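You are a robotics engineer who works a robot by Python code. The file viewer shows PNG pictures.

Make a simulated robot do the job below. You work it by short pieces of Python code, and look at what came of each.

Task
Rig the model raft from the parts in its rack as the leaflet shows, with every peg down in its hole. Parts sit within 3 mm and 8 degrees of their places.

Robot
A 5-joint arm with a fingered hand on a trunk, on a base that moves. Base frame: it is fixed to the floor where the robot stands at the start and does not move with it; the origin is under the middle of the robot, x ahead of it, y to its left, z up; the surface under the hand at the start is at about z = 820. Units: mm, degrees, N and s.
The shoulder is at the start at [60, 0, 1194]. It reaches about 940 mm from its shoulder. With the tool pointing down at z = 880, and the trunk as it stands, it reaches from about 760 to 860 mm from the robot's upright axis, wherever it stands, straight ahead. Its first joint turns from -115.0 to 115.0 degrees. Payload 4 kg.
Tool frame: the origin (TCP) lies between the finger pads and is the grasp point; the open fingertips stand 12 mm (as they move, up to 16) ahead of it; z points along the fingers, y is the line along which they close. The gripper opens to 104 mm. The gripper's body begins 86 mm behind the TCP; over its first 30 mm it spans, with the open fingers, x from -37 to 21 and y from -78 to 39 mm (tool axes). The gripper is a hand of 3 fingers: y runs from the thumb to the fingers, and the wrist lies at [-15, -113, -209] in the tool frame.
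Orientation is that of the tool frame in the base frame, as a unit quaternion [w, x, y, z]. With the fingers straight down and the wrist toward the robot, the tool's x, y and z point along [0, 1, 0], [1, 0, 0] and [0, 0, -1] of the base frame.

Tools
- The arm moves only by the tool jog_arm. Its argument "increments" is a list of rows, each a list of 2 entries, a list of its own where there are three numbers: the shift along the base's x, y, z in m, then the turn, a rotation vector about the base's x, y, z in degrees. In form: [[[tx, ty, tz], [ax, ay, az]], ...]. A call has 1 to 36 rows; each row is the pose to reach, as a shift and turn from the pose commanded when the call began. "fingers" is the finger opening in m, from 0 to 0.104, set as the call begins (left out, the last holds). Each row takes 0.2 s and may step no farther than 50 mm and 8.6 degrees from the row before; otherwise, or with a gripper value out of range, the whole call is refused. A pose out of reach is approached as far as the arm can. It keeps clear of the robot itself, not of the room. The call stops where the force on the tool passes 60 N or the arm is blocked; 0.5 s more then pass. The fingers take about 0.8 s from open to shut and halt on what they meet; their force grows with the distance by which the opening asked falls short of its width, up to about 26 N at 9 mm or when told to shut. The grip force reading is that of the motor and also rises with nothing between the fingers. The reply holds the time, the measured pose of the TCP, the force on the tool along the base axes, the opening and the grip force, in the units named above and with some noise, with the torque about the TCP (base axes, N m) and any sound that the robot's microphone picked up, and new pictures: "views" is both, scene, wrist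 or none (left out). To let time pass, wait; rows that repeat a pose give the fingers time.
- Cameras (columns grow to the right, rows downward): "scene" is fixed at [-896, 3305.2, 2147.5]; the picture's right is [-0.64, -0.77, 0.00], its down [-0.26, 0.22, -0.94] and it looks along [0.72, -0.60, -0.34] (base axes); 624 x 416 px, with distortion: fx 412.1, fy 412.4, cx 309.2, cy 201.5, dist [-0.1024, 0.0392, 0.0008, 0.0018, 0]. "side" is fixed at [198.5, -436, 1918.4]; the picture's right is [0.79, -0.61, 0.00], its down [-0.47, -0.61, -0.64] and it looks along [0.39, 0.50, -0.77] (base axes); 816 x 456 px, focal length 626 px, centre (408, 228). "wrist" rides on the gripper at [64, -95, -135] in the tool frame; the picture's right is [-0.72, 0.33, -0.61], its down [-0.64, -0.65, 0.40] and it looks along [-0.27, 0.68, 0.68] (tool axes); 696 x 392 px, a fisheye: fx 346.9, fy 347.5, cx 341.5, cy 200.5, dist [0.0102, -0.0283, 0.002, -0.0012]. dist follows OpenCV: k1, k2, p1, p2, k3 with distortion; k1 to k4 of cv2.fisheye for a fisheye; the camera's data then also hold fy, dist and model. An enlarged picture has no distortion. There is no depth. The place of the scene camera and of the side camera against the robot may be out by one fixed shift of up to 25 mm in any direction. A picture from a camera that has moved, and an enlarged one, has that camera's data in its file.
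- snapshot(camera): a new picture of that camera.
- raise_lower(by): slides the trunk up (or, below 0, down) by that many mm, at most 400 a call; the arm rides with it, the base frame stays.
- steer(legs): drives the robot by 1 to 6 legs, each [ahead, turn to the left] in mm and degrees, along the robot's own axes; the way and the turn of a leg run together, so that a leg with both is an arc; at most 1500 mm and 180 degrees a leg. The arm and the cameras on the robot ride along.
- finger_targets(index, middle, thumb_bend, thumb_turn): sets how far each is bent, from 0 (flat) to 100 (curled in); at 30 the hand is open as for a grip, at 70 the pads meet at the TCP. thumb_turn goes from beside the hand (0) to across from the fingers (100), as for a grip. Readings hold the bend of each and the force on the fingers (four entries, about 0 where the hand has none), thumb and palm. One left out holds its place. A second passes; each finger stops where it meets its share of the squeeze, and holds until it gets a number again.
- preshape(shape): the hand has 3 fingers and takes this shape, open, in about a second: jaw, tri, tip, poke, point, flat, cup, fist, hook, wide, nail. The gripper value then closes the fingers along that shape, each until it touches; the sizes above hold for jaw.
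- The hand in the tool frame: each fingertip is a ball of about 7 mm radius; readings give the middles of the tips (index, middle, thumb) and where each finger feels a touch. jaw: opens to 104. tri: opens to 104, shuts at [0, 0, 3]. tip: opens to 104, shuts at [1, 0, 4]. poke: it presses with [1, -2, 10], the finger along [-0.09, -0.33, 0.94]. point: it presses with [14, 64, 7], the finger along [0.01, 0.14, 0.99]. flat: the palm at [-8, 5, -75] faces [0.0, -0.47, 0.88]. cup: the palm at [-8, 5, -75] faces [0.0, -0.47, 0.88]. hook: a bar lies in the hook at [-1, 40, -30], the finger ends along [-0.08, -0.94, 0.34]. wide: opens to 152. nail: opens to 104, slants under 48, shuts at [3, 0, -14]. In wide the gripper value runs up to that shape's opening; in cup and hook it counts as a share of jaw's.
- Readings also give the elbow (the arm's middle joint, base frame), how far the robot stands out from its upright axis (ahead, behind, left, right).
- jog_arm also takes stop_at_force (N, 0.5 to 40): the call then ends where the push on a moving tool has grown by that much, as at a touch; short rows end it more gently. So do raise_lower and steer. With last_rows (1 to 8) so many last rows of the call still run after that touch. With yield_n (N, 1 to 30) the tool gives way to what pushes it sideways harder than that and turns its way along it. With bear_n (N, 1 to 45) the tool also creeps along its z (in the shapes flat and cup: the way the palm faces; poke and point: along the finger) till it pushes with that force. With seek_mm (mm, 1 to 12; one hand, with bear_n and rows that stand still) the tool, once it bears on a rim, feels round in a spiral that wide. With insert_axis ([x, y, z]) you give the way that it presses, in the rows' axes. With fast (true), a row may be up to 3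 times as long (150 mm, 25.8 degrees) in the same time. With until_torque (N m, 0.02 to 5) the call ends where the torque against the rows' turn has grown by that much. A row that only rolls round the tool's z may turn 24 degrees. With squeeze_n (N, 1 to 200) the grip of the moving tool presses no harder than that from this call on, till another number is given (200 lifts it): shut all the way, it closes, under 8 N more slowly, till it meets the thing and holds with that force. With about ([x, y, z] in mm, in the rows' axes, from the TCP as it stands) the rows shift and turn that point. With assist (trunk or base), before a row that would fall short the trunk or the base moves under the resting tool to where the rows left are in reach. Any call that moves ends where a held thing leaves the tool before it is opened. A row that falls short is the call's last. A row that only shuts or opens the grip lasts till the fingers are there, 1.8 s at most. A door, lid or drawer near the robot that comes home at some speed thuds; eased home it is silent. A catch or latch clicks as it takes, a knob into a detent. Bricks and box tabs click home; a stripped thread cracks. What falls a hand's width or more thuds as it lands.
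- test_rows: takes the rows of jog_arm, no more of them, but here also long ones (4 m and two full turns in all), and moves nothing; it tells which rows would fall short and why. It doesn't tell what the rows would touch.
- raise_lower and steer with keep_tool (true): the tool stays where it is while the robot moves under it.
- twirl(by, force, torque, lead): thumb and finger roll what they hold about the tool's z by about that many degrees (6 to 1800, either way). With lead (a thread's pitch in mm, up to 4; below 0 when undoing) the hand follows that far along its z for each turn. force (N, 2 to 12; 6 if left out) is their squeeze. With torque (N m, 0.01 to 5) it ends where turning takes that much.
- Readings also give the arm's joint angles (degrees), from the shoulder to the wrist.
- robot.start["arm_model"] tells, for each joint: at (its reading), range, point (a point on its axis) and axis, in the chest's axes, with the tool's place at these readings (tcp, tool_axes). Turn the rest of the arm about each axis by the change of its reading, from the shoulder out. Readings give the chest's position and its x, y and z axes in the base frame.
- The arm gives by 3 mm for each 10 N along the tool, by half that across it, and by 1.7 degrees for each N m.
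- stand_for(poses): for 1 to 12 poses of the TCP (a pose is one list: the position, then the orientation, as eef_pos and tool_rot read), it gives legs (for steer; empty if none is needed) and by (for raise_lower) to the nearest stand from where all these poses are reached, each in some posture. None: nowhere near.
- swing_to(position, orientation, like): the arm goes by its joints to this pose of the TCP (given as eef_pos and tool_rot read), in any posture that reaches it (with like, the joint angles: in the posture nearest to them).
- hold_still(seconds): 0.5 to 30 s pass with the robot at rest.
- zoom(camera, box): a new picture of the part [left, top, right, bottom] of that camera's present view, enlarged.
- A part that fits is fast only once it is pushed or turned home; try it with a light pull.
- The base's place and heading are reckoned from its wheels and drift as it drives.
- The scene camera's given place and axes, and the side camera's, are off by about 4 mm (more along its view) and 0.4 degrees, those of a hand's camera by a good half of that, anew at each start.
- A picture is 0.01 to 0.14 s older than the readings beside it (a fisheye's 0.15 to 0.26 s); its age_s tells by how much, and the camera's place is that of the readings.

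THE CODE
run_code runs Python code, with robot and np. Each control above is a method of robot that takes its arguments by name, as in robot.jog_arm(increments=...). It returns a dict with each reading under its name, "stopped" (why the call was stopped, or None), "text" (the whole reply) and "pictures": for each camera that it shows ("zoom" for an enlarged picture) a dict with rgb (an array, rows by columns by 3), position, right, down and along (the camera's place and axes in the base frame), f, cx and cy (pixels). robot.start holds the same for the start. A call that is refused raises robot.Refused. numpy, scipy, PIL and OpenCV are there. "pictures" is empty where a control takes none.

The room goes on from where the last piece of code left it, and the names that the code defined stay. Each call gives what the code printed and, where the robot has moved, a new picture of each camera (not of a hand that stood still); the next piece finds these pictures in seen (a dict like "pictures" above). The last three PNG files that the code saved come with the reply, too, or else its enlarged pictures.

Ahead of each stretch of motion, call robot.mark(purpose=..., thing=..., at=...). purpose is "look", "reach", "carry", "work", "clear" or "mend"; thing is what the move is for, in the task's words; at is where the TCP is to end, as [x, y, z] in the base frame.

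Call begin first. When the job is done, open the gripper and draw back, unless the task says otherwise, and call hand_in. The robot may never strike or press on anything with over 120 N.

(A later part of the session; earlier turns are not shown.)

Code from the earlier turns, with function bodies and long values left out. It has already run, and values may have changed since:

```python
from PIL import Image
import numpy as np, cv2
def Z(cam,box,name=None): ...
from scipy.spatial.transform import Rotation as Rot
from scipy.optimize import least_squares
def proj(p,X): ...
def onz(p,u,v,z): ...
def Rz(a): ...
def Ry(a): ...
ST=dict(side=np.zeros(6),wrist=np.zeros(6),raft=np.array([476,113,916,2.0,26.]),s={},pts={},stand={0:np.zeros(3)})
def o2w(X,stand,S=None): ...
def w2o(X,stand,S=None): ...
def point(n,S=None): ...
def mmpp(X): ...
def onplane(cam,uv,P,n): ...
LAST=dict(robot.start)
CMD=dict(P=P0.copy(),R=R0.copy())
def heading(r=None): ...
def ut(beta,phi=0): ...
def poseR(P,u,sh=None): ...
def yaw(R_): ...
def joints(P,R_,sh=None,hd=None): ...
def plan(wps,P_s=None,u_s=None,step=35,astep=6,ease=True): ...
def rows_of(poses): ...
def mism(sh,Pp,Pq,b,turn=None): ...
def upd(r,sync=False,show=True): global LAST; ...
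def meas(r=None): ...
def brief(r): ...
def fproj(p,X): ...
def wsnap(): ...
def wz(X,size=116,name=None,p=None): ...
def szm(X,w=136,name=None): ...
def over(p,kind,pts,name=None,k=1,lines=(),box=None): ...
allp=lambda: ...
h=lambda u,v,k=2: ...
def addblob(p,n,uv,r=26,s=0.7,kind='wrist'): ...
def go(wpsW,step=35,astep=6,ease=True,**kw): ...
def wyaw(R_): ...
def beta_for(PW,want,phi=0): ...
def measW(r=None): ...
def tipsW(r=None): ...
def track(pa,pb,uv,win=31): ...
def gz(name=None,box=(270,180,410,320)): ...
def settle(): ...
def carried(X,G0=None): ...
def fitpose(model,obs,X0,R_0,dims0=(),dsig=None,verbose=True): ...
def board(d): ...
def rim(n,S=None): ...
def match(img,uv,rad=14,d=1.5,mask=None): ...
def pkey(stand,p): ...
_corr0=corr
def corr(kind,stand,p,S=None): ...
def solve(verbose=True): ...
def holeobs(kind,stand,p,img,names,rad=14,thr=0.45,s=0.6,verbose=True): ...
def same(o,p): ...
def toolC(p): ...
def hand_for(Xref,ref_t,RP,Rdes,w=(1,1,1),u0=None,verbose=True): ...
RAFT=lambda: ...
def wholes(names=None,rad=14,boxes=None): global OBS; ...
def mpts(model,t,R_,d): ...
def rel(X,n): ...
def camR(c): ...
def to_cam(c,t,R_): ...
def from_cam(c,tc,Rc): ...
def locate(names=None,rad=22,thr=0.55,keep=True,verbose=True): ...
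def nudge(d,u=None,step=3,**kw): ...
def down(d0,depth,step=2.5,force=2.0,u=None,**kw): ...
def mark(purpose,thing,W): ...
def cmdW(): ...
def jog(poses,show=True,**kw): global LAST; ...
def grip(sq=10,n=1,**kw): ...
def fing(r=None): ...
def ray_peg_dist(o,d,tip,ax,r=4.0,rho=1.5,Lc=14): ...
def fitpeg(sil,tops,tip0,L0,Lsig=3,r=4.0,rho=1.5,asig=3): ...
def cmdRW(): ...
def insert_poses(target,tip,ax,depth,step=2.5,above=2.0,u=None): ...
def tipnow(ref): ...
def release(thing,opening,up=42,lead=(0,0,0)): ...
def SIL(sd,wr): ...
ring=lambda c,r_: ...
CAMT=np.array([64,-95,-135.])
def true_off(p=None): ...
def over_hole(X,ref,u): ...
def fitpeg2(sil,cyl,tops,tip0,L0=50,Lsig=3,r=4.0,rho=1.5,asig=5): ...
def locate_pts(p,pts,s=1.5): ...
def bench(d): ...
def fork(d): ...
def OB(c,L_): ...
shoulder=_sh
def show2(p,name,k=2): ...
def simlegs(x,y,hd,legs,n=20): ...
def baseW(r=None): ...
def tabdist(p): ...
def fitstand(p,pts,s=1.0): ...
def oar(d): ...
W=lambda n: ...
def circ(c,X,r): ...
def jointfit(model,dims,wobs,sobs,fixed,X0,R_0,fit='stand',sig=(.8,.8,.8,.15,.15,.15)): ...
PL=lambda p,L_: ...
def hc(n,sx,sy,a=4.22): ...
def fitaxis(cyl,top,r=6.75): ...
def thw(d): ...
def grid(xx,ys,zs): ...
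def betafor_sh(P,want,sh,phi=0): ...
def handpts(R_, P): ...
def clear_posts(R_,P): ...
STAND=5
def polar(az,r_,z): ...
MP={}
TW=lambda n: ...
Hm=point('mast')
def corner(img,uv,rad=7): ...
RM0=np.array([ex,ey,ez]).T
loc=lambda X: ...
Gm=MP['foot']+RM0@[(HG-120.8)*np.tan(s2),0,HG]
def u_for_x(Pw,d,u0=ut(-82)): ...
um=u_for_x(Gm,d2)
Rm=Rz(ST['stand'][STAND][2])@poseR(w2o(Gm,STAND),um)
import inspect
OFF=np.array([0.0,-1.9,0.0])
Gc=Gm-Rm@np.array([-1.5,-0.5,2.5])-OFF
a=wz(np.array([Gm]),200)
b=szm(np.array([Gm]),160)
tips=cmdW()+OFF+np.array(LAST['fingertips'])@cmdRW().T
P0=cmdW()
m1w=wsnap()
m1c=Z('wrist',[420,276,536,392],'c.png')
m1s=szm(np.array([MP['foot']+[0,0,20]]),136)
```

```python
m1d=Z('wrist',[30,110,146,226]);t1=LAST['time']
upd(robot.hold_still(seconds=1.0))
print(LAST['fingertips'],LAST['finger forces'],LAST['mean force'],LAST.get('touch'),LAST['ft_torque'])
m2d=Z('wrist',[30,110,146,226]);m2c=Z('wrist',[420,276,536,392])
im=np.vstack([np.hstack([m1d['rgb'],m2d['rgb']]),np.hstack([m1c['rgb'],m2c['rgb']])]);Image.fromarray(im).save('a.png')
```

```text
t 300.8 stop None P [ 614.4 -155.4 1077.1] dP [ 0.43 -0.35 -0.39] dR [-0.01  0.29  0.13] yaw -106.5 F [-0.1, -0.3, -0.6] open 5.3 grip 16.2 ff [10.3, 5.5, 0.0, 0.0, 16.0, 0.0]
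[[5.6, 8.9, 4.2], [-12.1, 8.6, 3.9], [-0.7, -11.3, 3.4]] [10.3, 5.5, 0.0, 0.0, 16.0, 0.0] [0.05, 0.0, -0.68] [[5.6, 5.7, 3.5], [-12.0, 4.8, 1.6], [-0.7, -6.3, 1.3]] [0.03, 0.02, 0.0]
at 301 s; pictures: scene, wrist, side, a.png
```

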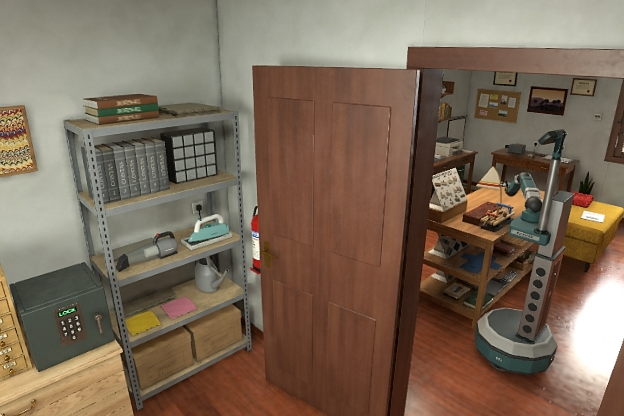

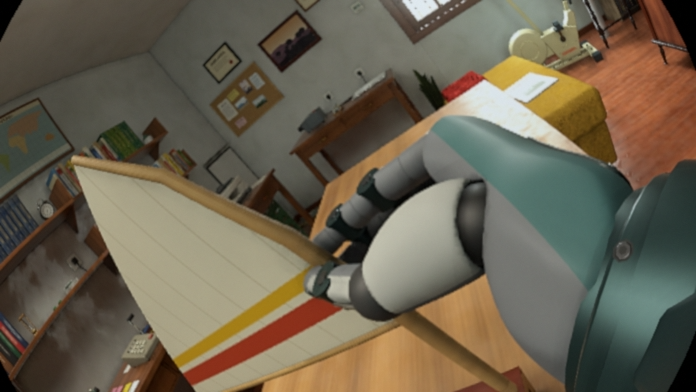

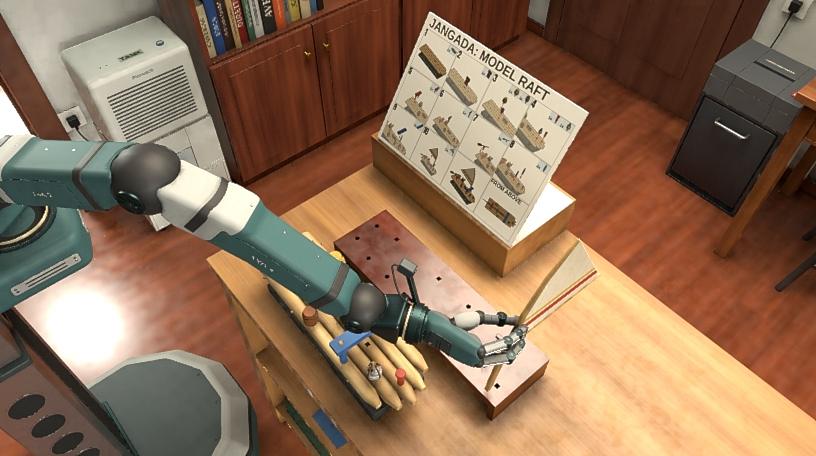

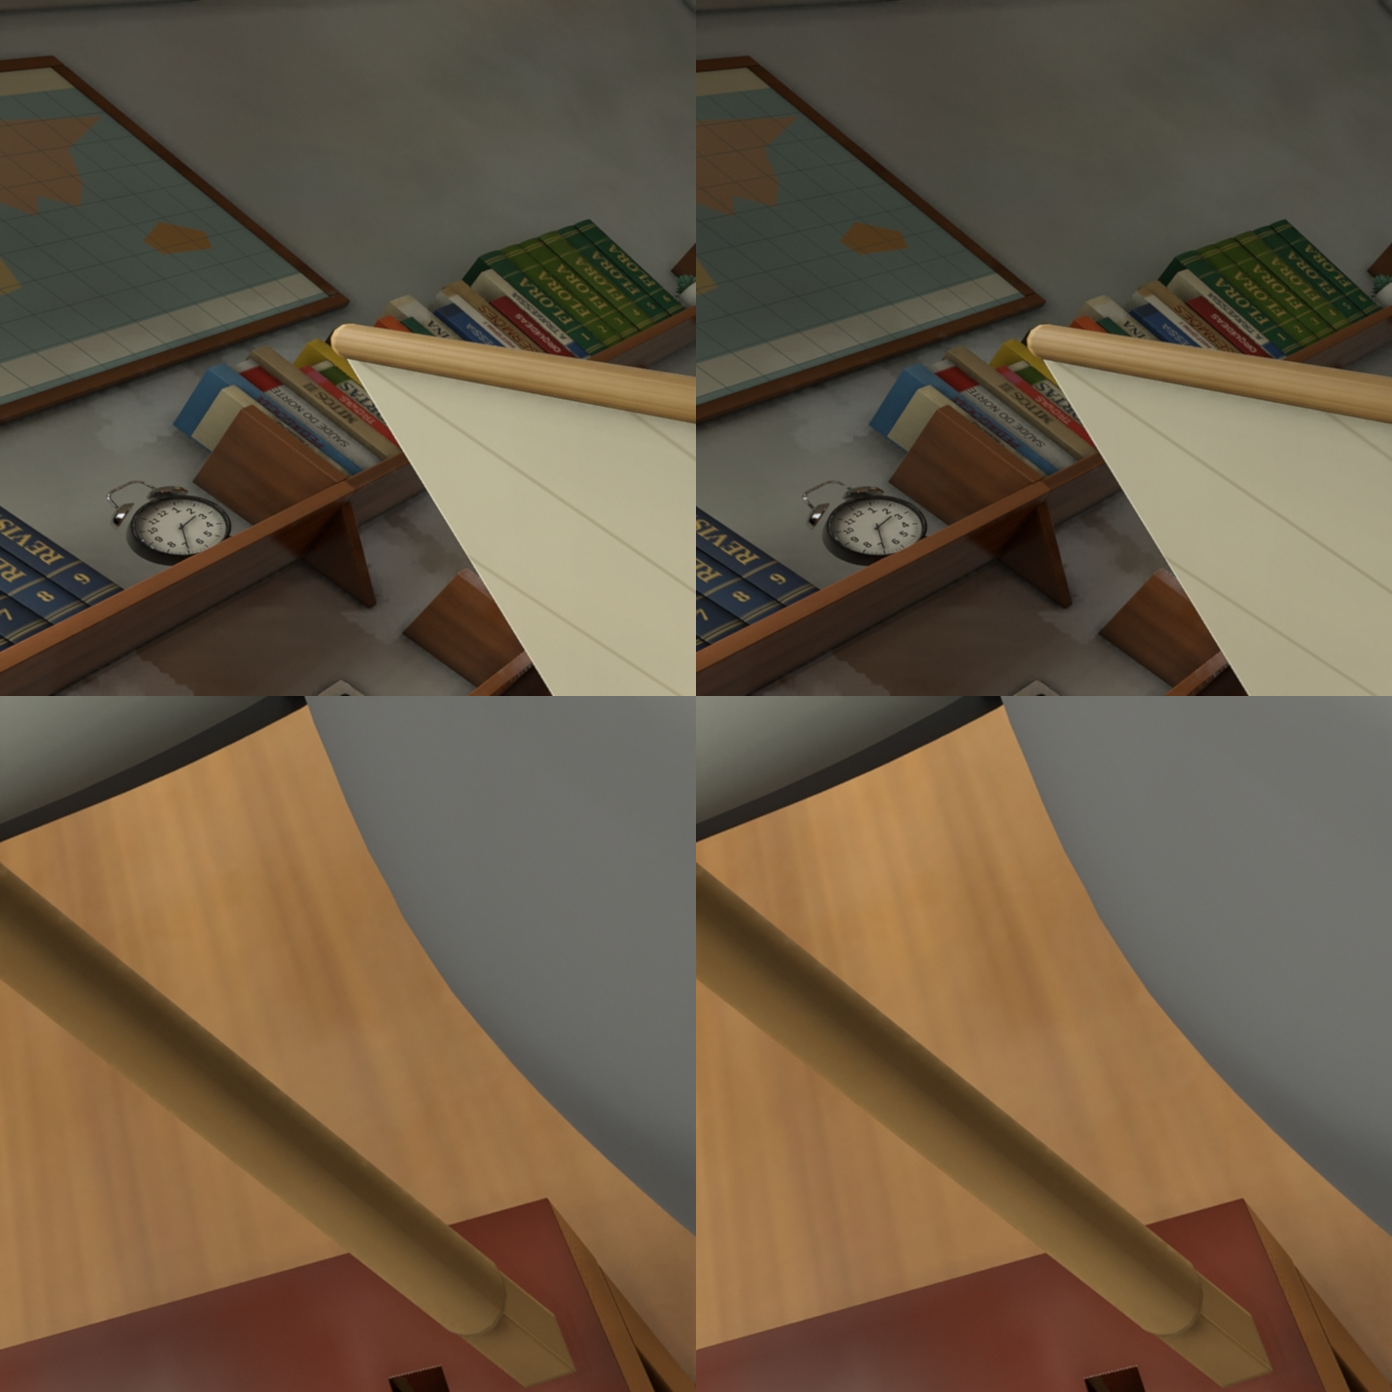

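```python
s_top=Z('side',[490,225,626,301]);show2(s_top,'b.png')
m2e=Z('wrist',[150,276,266,392]);show2(m2e,'c.png')
```

```text
at 301 s; pictures: b.png, c.png
```

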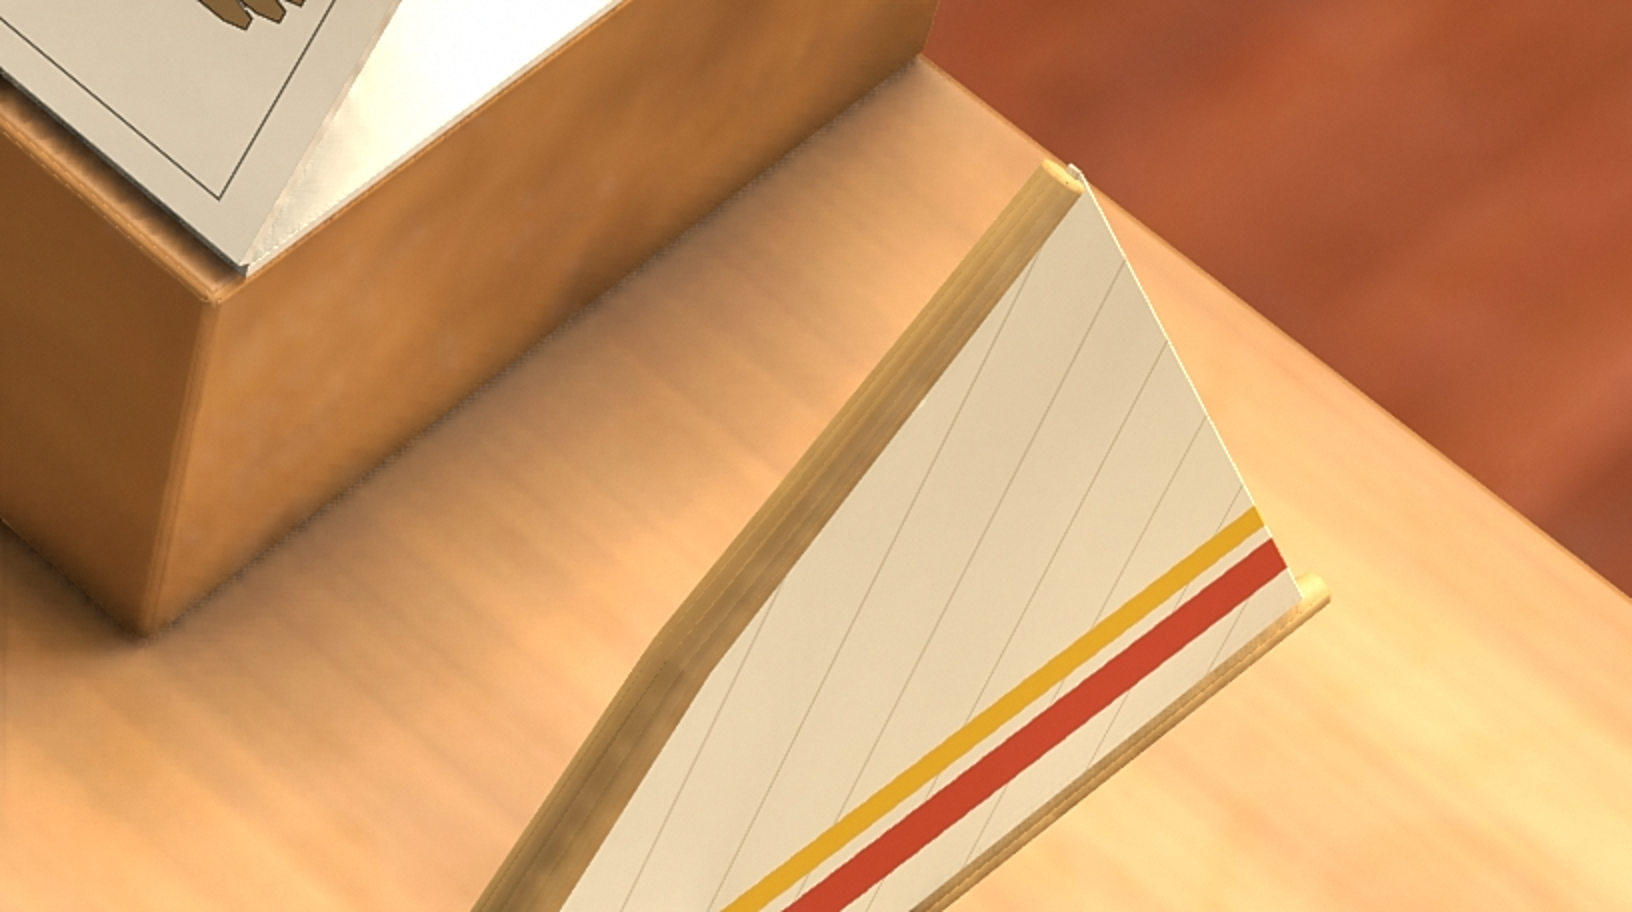

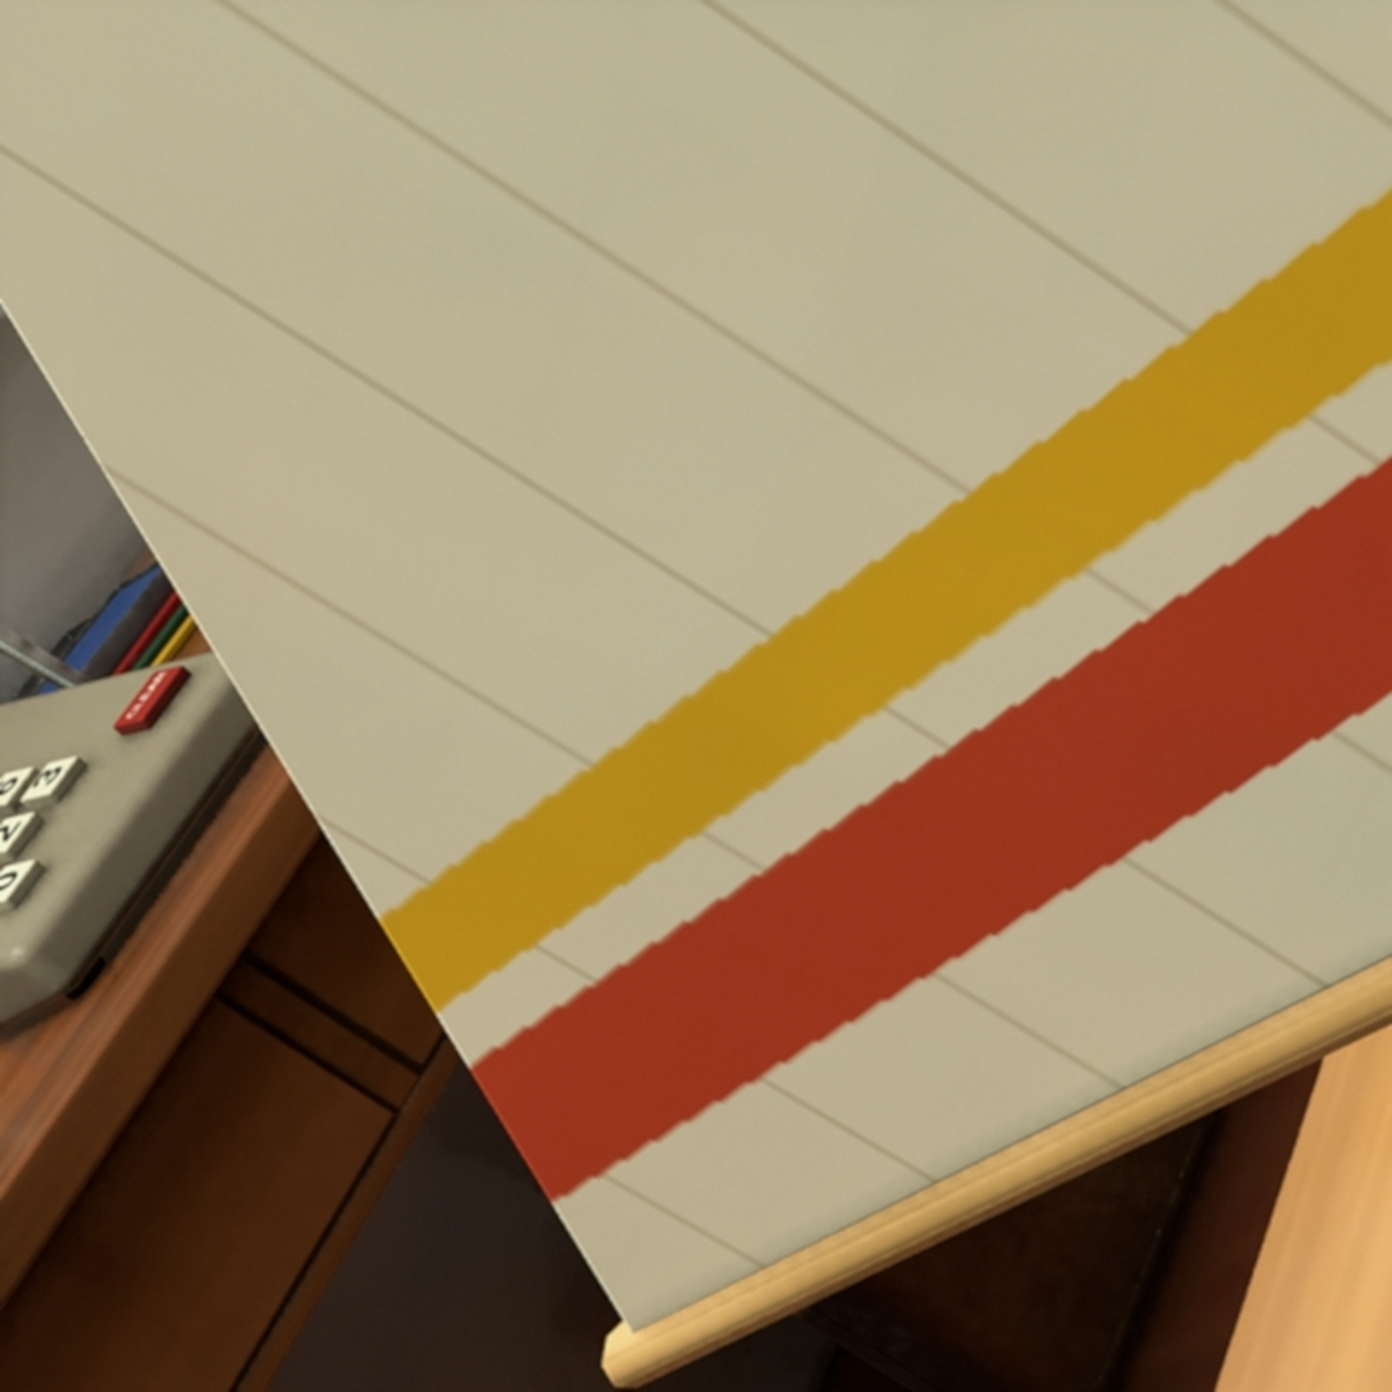

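```python
def mastM(d):
    L,w=d[0],d[1]
    M={'foot':[0,0,0],'tip':[0,0,-L],'top':[d[2],0,d[3]],'boom':[d[4],0,d[5]],'yt':[d[6],0,d[7]],'rb':[d[8],0,d[9]]}
    for n,(sx,sy) in {'mm':(-1,-1),'mp':(-1,1),'pm':(1,-1),'pp':(1,1)}.items(): M[n]=[sx*w,sy*w,-L];M['u'+n]=[sx*w,sy*w,0]
    return {k:np.array(v,float) for k,v in M.items()}
MD=np.array([18.5,4.0,66.7,324,236.2,136.9,200,175,220,150,6.0])
def mastfit(wobs,sobs,fixed,sil,X0,R0,free=False,fit='pose',sig=(.8,.8,.8,.15,.15,.15),verbose=True):
    global MD
    keys=list({pkey(STAND,o[0]) for o in wobs+fixed});s0=ST['stand'][STAND].copy()
    sd=np.array([2,.3,5,5,5,5,30,30,30,30,.3])
    def res(x):
        t=x[:3];R_=Rot.from_rotvec(np.radians(x[3:6])).as_matrix()@R0
        for k in keys: ST['pose'][k]=x[6:12]
        r=list(x[6:12]/np.array(sig));i=12
        if fit=='stand': ST['stand'][STAND]=x[12:15];r+=list((x[12:15]-s0)/[20,20,2]);i=15
        d=x[i:] if free else MD
        if free: r+=list((d-MD)/sd)
        M=mastM(d)
        for p,n,uv,s in wobs: r+=list((proj(corr('wrist',STAND,p),t+R_@M[n])-h(*uv))/s)
        for p,n,uv,s in sobs: r+=list((proj(corr('side',0,p),t+R_@M[n])-h(*uv))/s)
        for p,n,uv,s in fixed: r+=list((proj(corr('wrist',STAND,p),point(n) if isinstance(n,str) else n)-h(*uv))/s)
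        for p,kind,uv in sil:
            c=corr(kind,STAND if kind=='wrist' else 0,p);q=h(*uv);dv=c['along']+c['right']*(q[0]-c['cx'])/c['f']+c['down']*(q[1]-c['cy'])/c['f']
            nn=np.cross(dv,R_[:,2]);nn/=np.linalg.norm(nn);r.append((abs((c['position']-t)@nn)-d[10])/.2)
        return np.array(r)
    sol=least_squares(res,np.r_[X0,np.zeros(9),s0 if fit=='stand' else [],MD if free else []]);r=res(sol.x);x=sol.x
    R_=Rot.from_rotvec(np.radians(x[3:6])).as_matrix()@R0
    if free: MD=x[-11:].copy();print('dims',MD)
    J=sol.jac;cov=np.linalg.inv(J.T@J)
    print('t',x[:3],'rot',Rot.from_matrix(R_).as_euler('xyz',degrees=True),'sd',np.sqrt(np.diag(cov))[:6],'cam',x[6:12],'stand',ST['stand'][STAND],'rms %.2f'%np.sqrt(np.mean(r**2)),'max %.1f'%np.abs(r).max())
    if verbose: print(np.round(r,1))
    return x[:3],R_
# same hand pose for all of these pictures
wobs=PL(m2c,[('mm',(1108,1240),1.5),('mp',(1152,1351),1.5),('pp',(1051,1383),1.5)])+PL(m2d,[('top',(684,684),4)])+PL(m2e,[('boom',(617,1357),3),('yt',(382,919),2),('rb',(553,1202),2)])
sobs=PL(m1s,[('mp',(651,561),1),('mm',(689,601),1),('pm',(727,574),1.5),('foot',(716,503),3)])+PL(s_top,[('top',(1063,176),2),('boom',(1319,588),2),('yt',(1255,506),2),('rb',(1286,566),2)])
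fixed=PL(m2c,[('rNR',(1095,1004),1.5)])
sil=[(m2c,'wrist',u) for u in [(0,335),(990,1137),(0,568),(915,1275)]]+[(m1s,'side',u) for u in [(772,278),(681,485),(878,265),(755,520)]]
tM,RM=mastfit(wobs,sobs,fixed,sil,MP['foot']+[-20,0,27],Ry(8)@RM0,free=True)
print(true_off(m2c))
Rt=cmdRW();RPm=Rt.T@RM;refm=Rt.T@(tM+RM@mastM(MD)['tip']-cmdW());print(RPm,refm)
print('rel rot in tool axes',Rot.from_matrix(Rt.T@RM@RM0.T@Rt).as_rotvec(degrees=True))
```

```text
dims [ 17.76   3.93  70.06 321.27 236.11 136.01 189.88 184.61 217.05 153.4    5.83]
t [ 597.73 -146.85  914.07] rot [1.53 9.54 2.99] sd [0.25 0.11 1.16 0.09 0.15 0.09] cam [ 0.59 -0.24 -0.63  0.08 -0.02 -0.07] stand [8.95 7.65 0.9 ] rms 0.49 max 1.6
[ 0.7 -0.3 -0.8  0.5 -0.1 -0.5 -0.4 -0.2  0.7 -0.5 -0.  -0.2 -0.3  0.3 -0.1  0.1 -0.6 -0.1 -0.6 -0.1 -0.4  0.8 -0.   0.  -0.2  0.7 -0.4 -0.   0.2  0.2 -0.1
 -0.4  0.2 -0.2  0.2 -0.4 -0.5  0.3  0.   0.1  0.   0.4 -0.4 -0.7 -0.6  0.2 -0.2 -0.1  0.2  0.3 -0.1  0.5 -1.6  1.2 -0.7  0.9 -0.8]
(array([ 0.82, -4.08,  0.08]), array([ 0.43, -0.34, -0.39]))
[[-0.04  0.02  1.  ]
 [-0.32 -0.95  0.01]
 [ 0.95 -0.32  0.04]] [-183.56    1.64   -8.32]
rel rot in tool axes [-0.06 -6.7  -0.79]
at 301 s; pictures: none, as the robot has not moved
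```

```python
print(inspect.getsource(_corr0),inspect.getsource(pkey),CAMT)
for q in [m1w,m1c,m1d,m2c,m2d,m2e]: print(q['position'],pkey(STAND,q))
print(true_off(wsnap()))
print(CMD['P']+CMD['R']@CAMT, meas(LAST)[0]+meas(LAST)[1]@CAMT)
print(ST['wrist'])
```

```text
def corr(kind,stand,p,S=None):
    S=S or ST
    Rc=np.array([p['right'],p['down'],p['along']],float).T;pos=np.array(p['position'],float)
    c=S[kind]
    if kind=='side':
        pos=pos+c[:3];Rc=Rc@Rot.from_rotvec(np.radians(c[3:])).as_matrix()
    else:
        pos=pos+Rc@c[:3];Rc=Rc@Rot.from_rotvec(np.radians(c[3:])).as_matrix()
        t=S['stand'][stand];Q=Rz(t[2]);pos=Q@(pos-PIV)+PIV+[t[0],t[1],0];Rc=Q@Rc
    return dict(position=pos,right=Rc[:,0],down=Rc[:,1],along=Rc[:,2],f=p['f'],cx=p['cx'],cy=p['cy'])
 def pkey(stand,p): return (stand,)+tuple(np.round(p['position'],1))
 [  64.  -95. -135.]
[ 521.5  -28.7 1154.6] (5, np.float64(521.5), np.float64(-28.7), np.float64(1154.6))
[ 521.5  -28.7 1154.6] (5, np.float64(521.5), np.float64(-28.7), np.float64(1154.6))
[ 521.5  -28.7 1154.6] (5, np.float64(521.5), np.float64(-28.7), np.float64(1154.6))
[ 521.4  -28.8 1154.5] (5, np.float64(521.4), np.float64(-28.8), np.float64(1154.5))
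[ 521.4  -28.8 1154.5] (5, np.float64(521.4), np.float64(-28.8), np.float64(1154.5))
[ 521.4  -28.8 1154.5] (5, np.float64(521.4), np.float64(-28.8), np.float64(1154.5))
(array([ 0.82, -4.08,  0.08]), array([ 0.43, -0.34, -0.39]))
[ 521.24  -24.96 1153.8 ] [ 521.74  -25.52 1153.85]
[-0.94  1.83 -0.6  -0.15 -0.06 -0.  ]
at 301 s; pictures: none, as the robot has not moved
```

```python
uM=RPm@np.array([0,0,1.]);print(uM)
sh=o2w(shoulder(),STAND);print('sh',sh,baseW())
def mastpose(PW,u=None):
    u=uM if u is None else u
    R_=Rz(ST['stand'][STAND][2])@poseR(w2o(PW,STAND),u);Rp=R_@RPm
    return PW+R_@refm,np.degrees(np.arctan2(Rp[1,0],Rp[0,0]))
for r_ in [540,585,650,750,850]:
    P=polar(-50,r_,1195);tip,y_=mastpose(P);print(r_,P,tip,'yaw-az',y_+50,joints(w2o(P,STAND),poseR(w2o(P,STAND),uM)))
    P=polar(-50,r_,1074);print('    low',joints(w2o(P,STAND),poseR(w2o(P,STAND),uM)))
cs_=corr('side',0,robot.snapshot(camera='side')['pictures']['side'])
for uv in [(160,228),(232,190),(237,185),(525,35)]: print(uv,onz(cs_,*uv,0))
print([hc('mast',a,b) for a,b in [(-1,-1),(1,-1),(1,1),(-1,1)]],Hm)
```

```text
[1.   0.01 0.04]
sh [  81.86  518.29 1193.99] (np.float64(23.321881113998597), np.float64(512.6866875465029), np.float64(3.9))
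540 [ 428.96  104.62 1195.  ] [ 427.41  101.17 1011.28] yaw-az 52.111040644383586 [ 57.7  21.6 140.5 -74.5 305.3]
    low [ 57.7  45.8 134.6 -92.8 337.2]
585 [ 457.89   70.15 1195.  ] [ 456.36   66.69 1011.28] yaw-az 52.39718568035111 [ 57.4  25.6 132.1 -70.1 350.2]
    low [ 57.4  47.2 126.7 -86.2 378.4]
650 [ 499.67   20.36 1195.  ] [ 498.16   16.89 1011.28] yaw-az 52.74044735808855 [ 57.   31.9 119.3 -63.5 415.2]
    low [ 57.   50.5 114.3 -77.2 439.2]
750 [ 563.95  -56.25 1195.  ] [ 562.46  -59.73 1011.28] yaw-az 53.15221616481395 [ 56.6  42.8  97.2 -52.4 515.2]
    low [ 56.6  58.4  92.3 -63.1 534.7]
850 [ 628.23 -132.85 1195.  ] [ 626.76 -136.34 1011.28] yaw-az 53.46700383259362 [ 56.3  57.1  68.7 -38.1 615.2]
    low [ 56.3  71.2  62.7 -46.2 631.6]
(160, 228) [ 376.23 1394.67   -0.  ]
(232, 190) [ 696.16 1407.34    0.  ]
(237, 185) [ 725.94 1420.37    0.  ]
(525, 35) [2444.84 1478.89    0.  ]
[array([473.18,  40.22, 907.58]), array([481.61,  40.47, 907.58]), array([481.36,  48.9 , 907.58]), array([472.93,  48.66, 907.58])] [477.27  44.56 908.23]
at 301 s; pictures: none, as the robot has not moved
```

```python
sc=Z('scene',[420,150,624,286]);show2(sc,'a.png')
print(sc['rgb'].shape,sc['f'])
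P0=cmdW()
wps=[(P0+[-3,4,35],um*0.5+uM*0.5),(polar(-50.4,800,1180),uM),(polar(-50,720,1200),uM),(polar(-50,620,1200),uM)]
ps=plan([(w2o(p,STAND),u) for p,u in wps],step=22,astep=3)
for P_,R_ in ps:
    Rw=Rz(ST['stand'][STAND][2])@R_;W=o2w(P_,STAND);print(np.round(W),np.round(W+Rw@refm))
print(robot.test_rows(increments=rows_of(ps))['text'])
```

```text
(414, 624, 3) 1174.5
[ 627. -146. 1085.] [ 598. -147.  903.]
[ 626. -145. 1099.] [ 604. -146.  917.]
[ 623. -141. 1119.] [ 608. -143.  936.]
[ 618. -134. 1137.] [ 608. -136.  954.]
[ 611. -124. 1153.] [ 605. -127.  970.]
[ 602. -113. 1168.] [ 599. -116.  984.]
[ 593.  -99. 1179.] [ 591. -103.  995.]
[ 582.  -84. 1187.] [ 580.  -88. 1003.]
[ 571.  -69. 1193.] [ 569.  -72. 1010.]
[ 559.  -53. 1198.] [ 558.  -56. 1014.]
[ 547.  -37. 1200.] [ 546.  -40. 1016.]
[ 535.  -21. 1200.] [ 534.  -25. 1016.]
[ 522.   -5. 1200.] [ 521.   -9. 1016.]
[ 510.   10. 1200.] [ 508.    7. 1016.]
[ 496.   25. 1200.] [ 495.   22. 1016.]
[ 486.   37. 1200.] [ 484.   34. 1016.]
[ 480.   43. 1200.] [ 479.   40. 1016.]
every row is in reach
fingertips at the last pose, as now bent (base frame): [[472.0, 26.0, 1206.0], [473.0, 25.0, 1188.0], [477.0, 45.0, 1200.0]]
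at 301 s; pictures: scene, wrist, side, a.png
```

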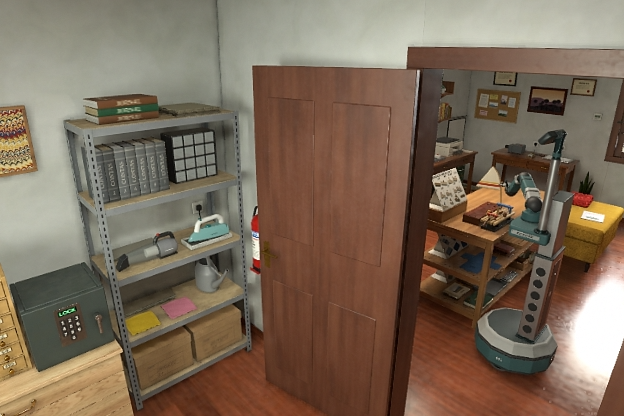

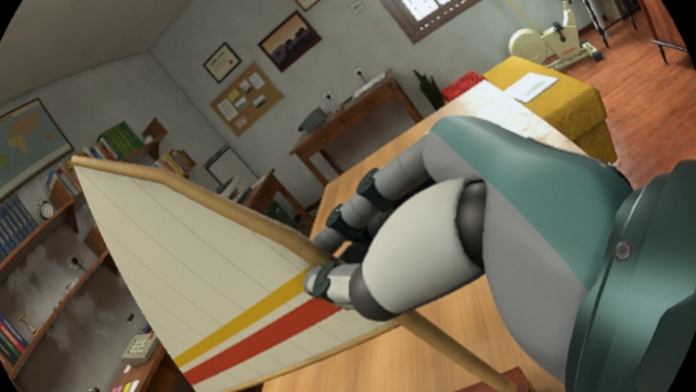

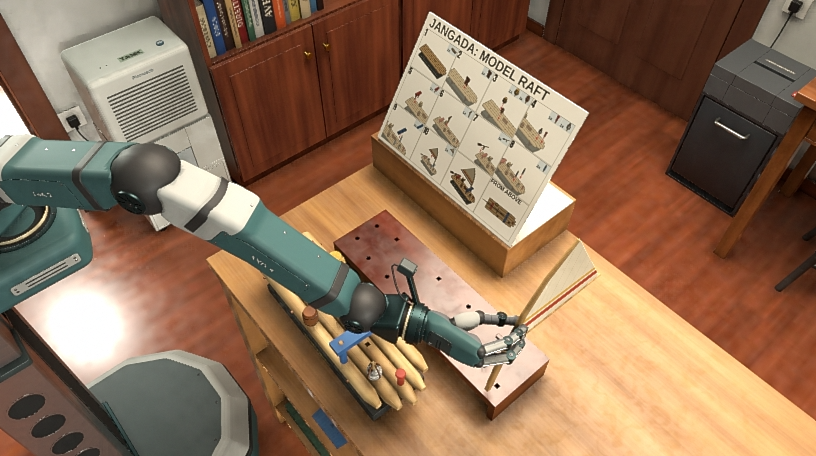

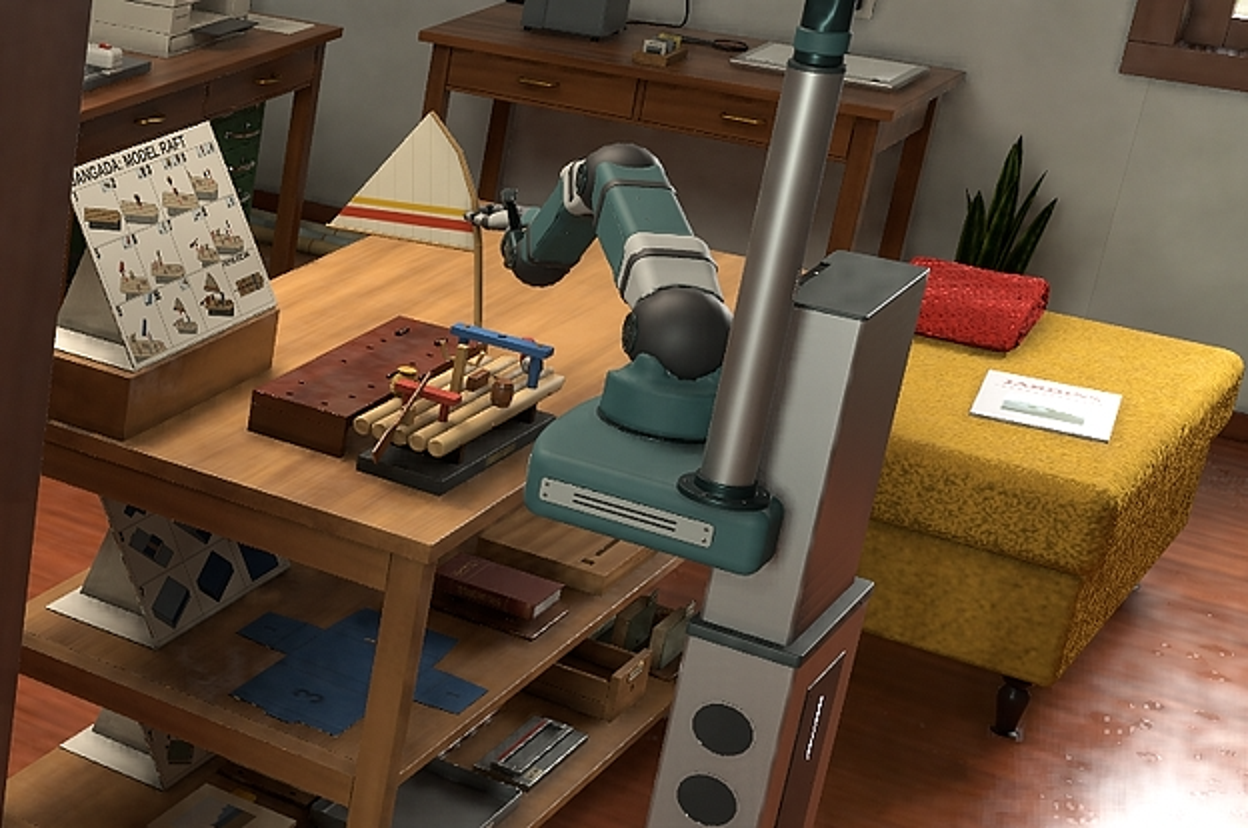

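```python
print(onz(sc,*h(1005,738),0))
for uv,z in [((1040,683),130),((862,632),130),((1110,495),480),((1243,358),480),((890,440),480)]: print(uv,onz(sc,*h(*uv),z))
print('table corner',onz(sc,*h(432,545),820),'edge',onz(sc,*h(527,490),820))
```

```text
[   89.28 -1344.75     0.  ]
(1040, 683) [   57.55 -1330.21   130.  ]
(862, 632) [  333.6  -1300.91   130.  ]
(1110, 495) [   44.45 -1392.98   480.  ]
(1243, 358) [   91.69 -2382.41   480.  ]
(890, 440) [  380.6 -1371.4   480. ]
table corner [368.56 439.41 820.  ] edge [372.81 166.97 820.  ]
at 301 s; pictures: none, as the robot has not moved
```

```python
r=jog(ps)
settle()
print(LAST['fingertips'],LAST['finger forces'],LAST['mean force'],LAST.get('touch'))
def mastshots():
    return Z('wrist',[420,276,536,392]),Z('wrist',[30,110,146,226]),Z('wrist',[150,276,266,392])
m3c,m3d,m3e=mastshots()
im=np.vstack([np.hstack([m2d['rgb'],m2c['rgb']]),np.hstack([m3d['rgb'],m3c['rgb']])]);Image.fromarray(im).save('a.png')
```

```text
t 304.6 stop None P [ 469.9   35.5 1200.2] dP [-0.54 -1.43  0.2 ] dR [-0.03  0.05 -0.05] yaw -107.2 F [-0.5, 0.4, -0.1] open 5.4 grip 15.5 ff [10.5, 5.7, 0.0, 0.1, 16.2, 0.0]
[[5.2, 9.0, 4.3], [-10.4, 8.7, 4.2], [-0.7, -10.6, 3.0]] [10.4, 5.6, 0.0, 0.1, 16.0, 0.0] [-0.13, -0.12, 0.03] [[5.9, 4.6, 3.4], [-11.5, 5.3, 1.3], [-0.7, -5.9, 2.4]]
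at 305 s; pictures: scene, wrist, side, a.png
```

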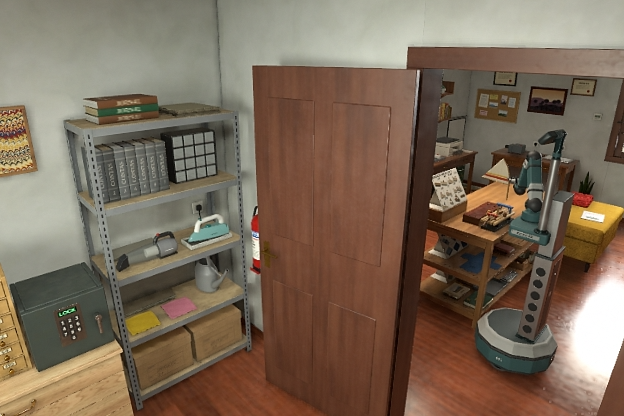

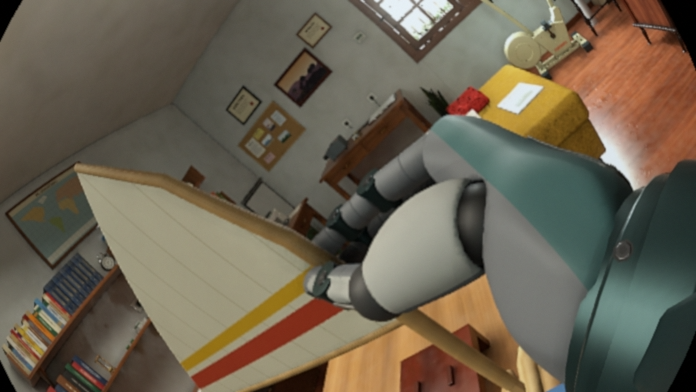

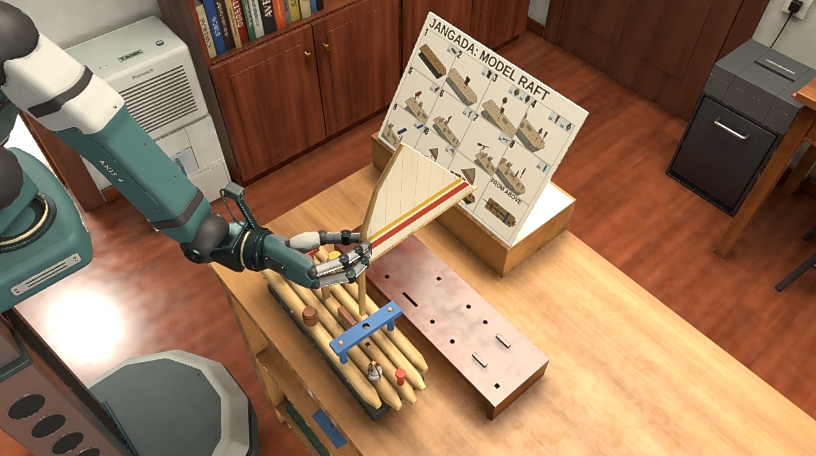

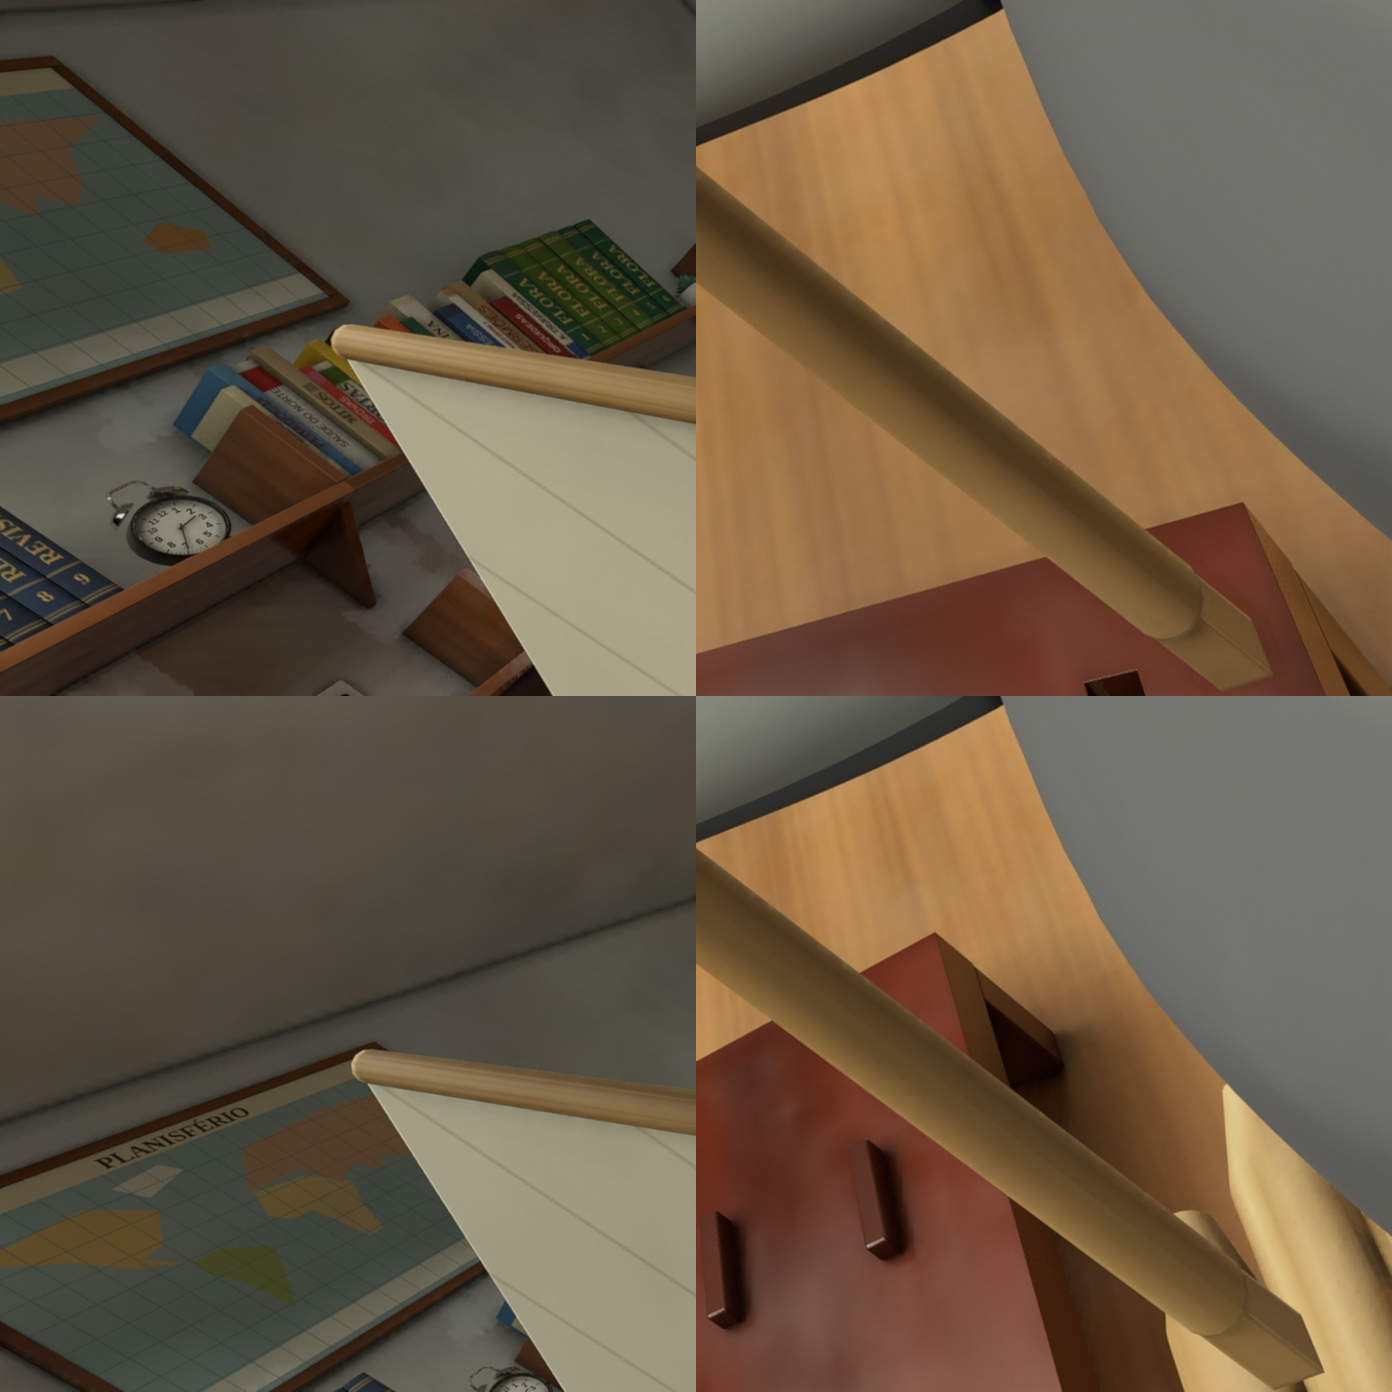

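```python
m3s=szm(np.array([[478,44,1000]]),136);show2(m3s,'b.png')
m3t=Z('side',[370,132,506,208]);show2(m3t,'c.png')
m3f=Z('wrist',[480,300,572,392]);show2(m3f,'a.png')
```

```text
at 305 s; pictures: b.png, c.png, a.png
```

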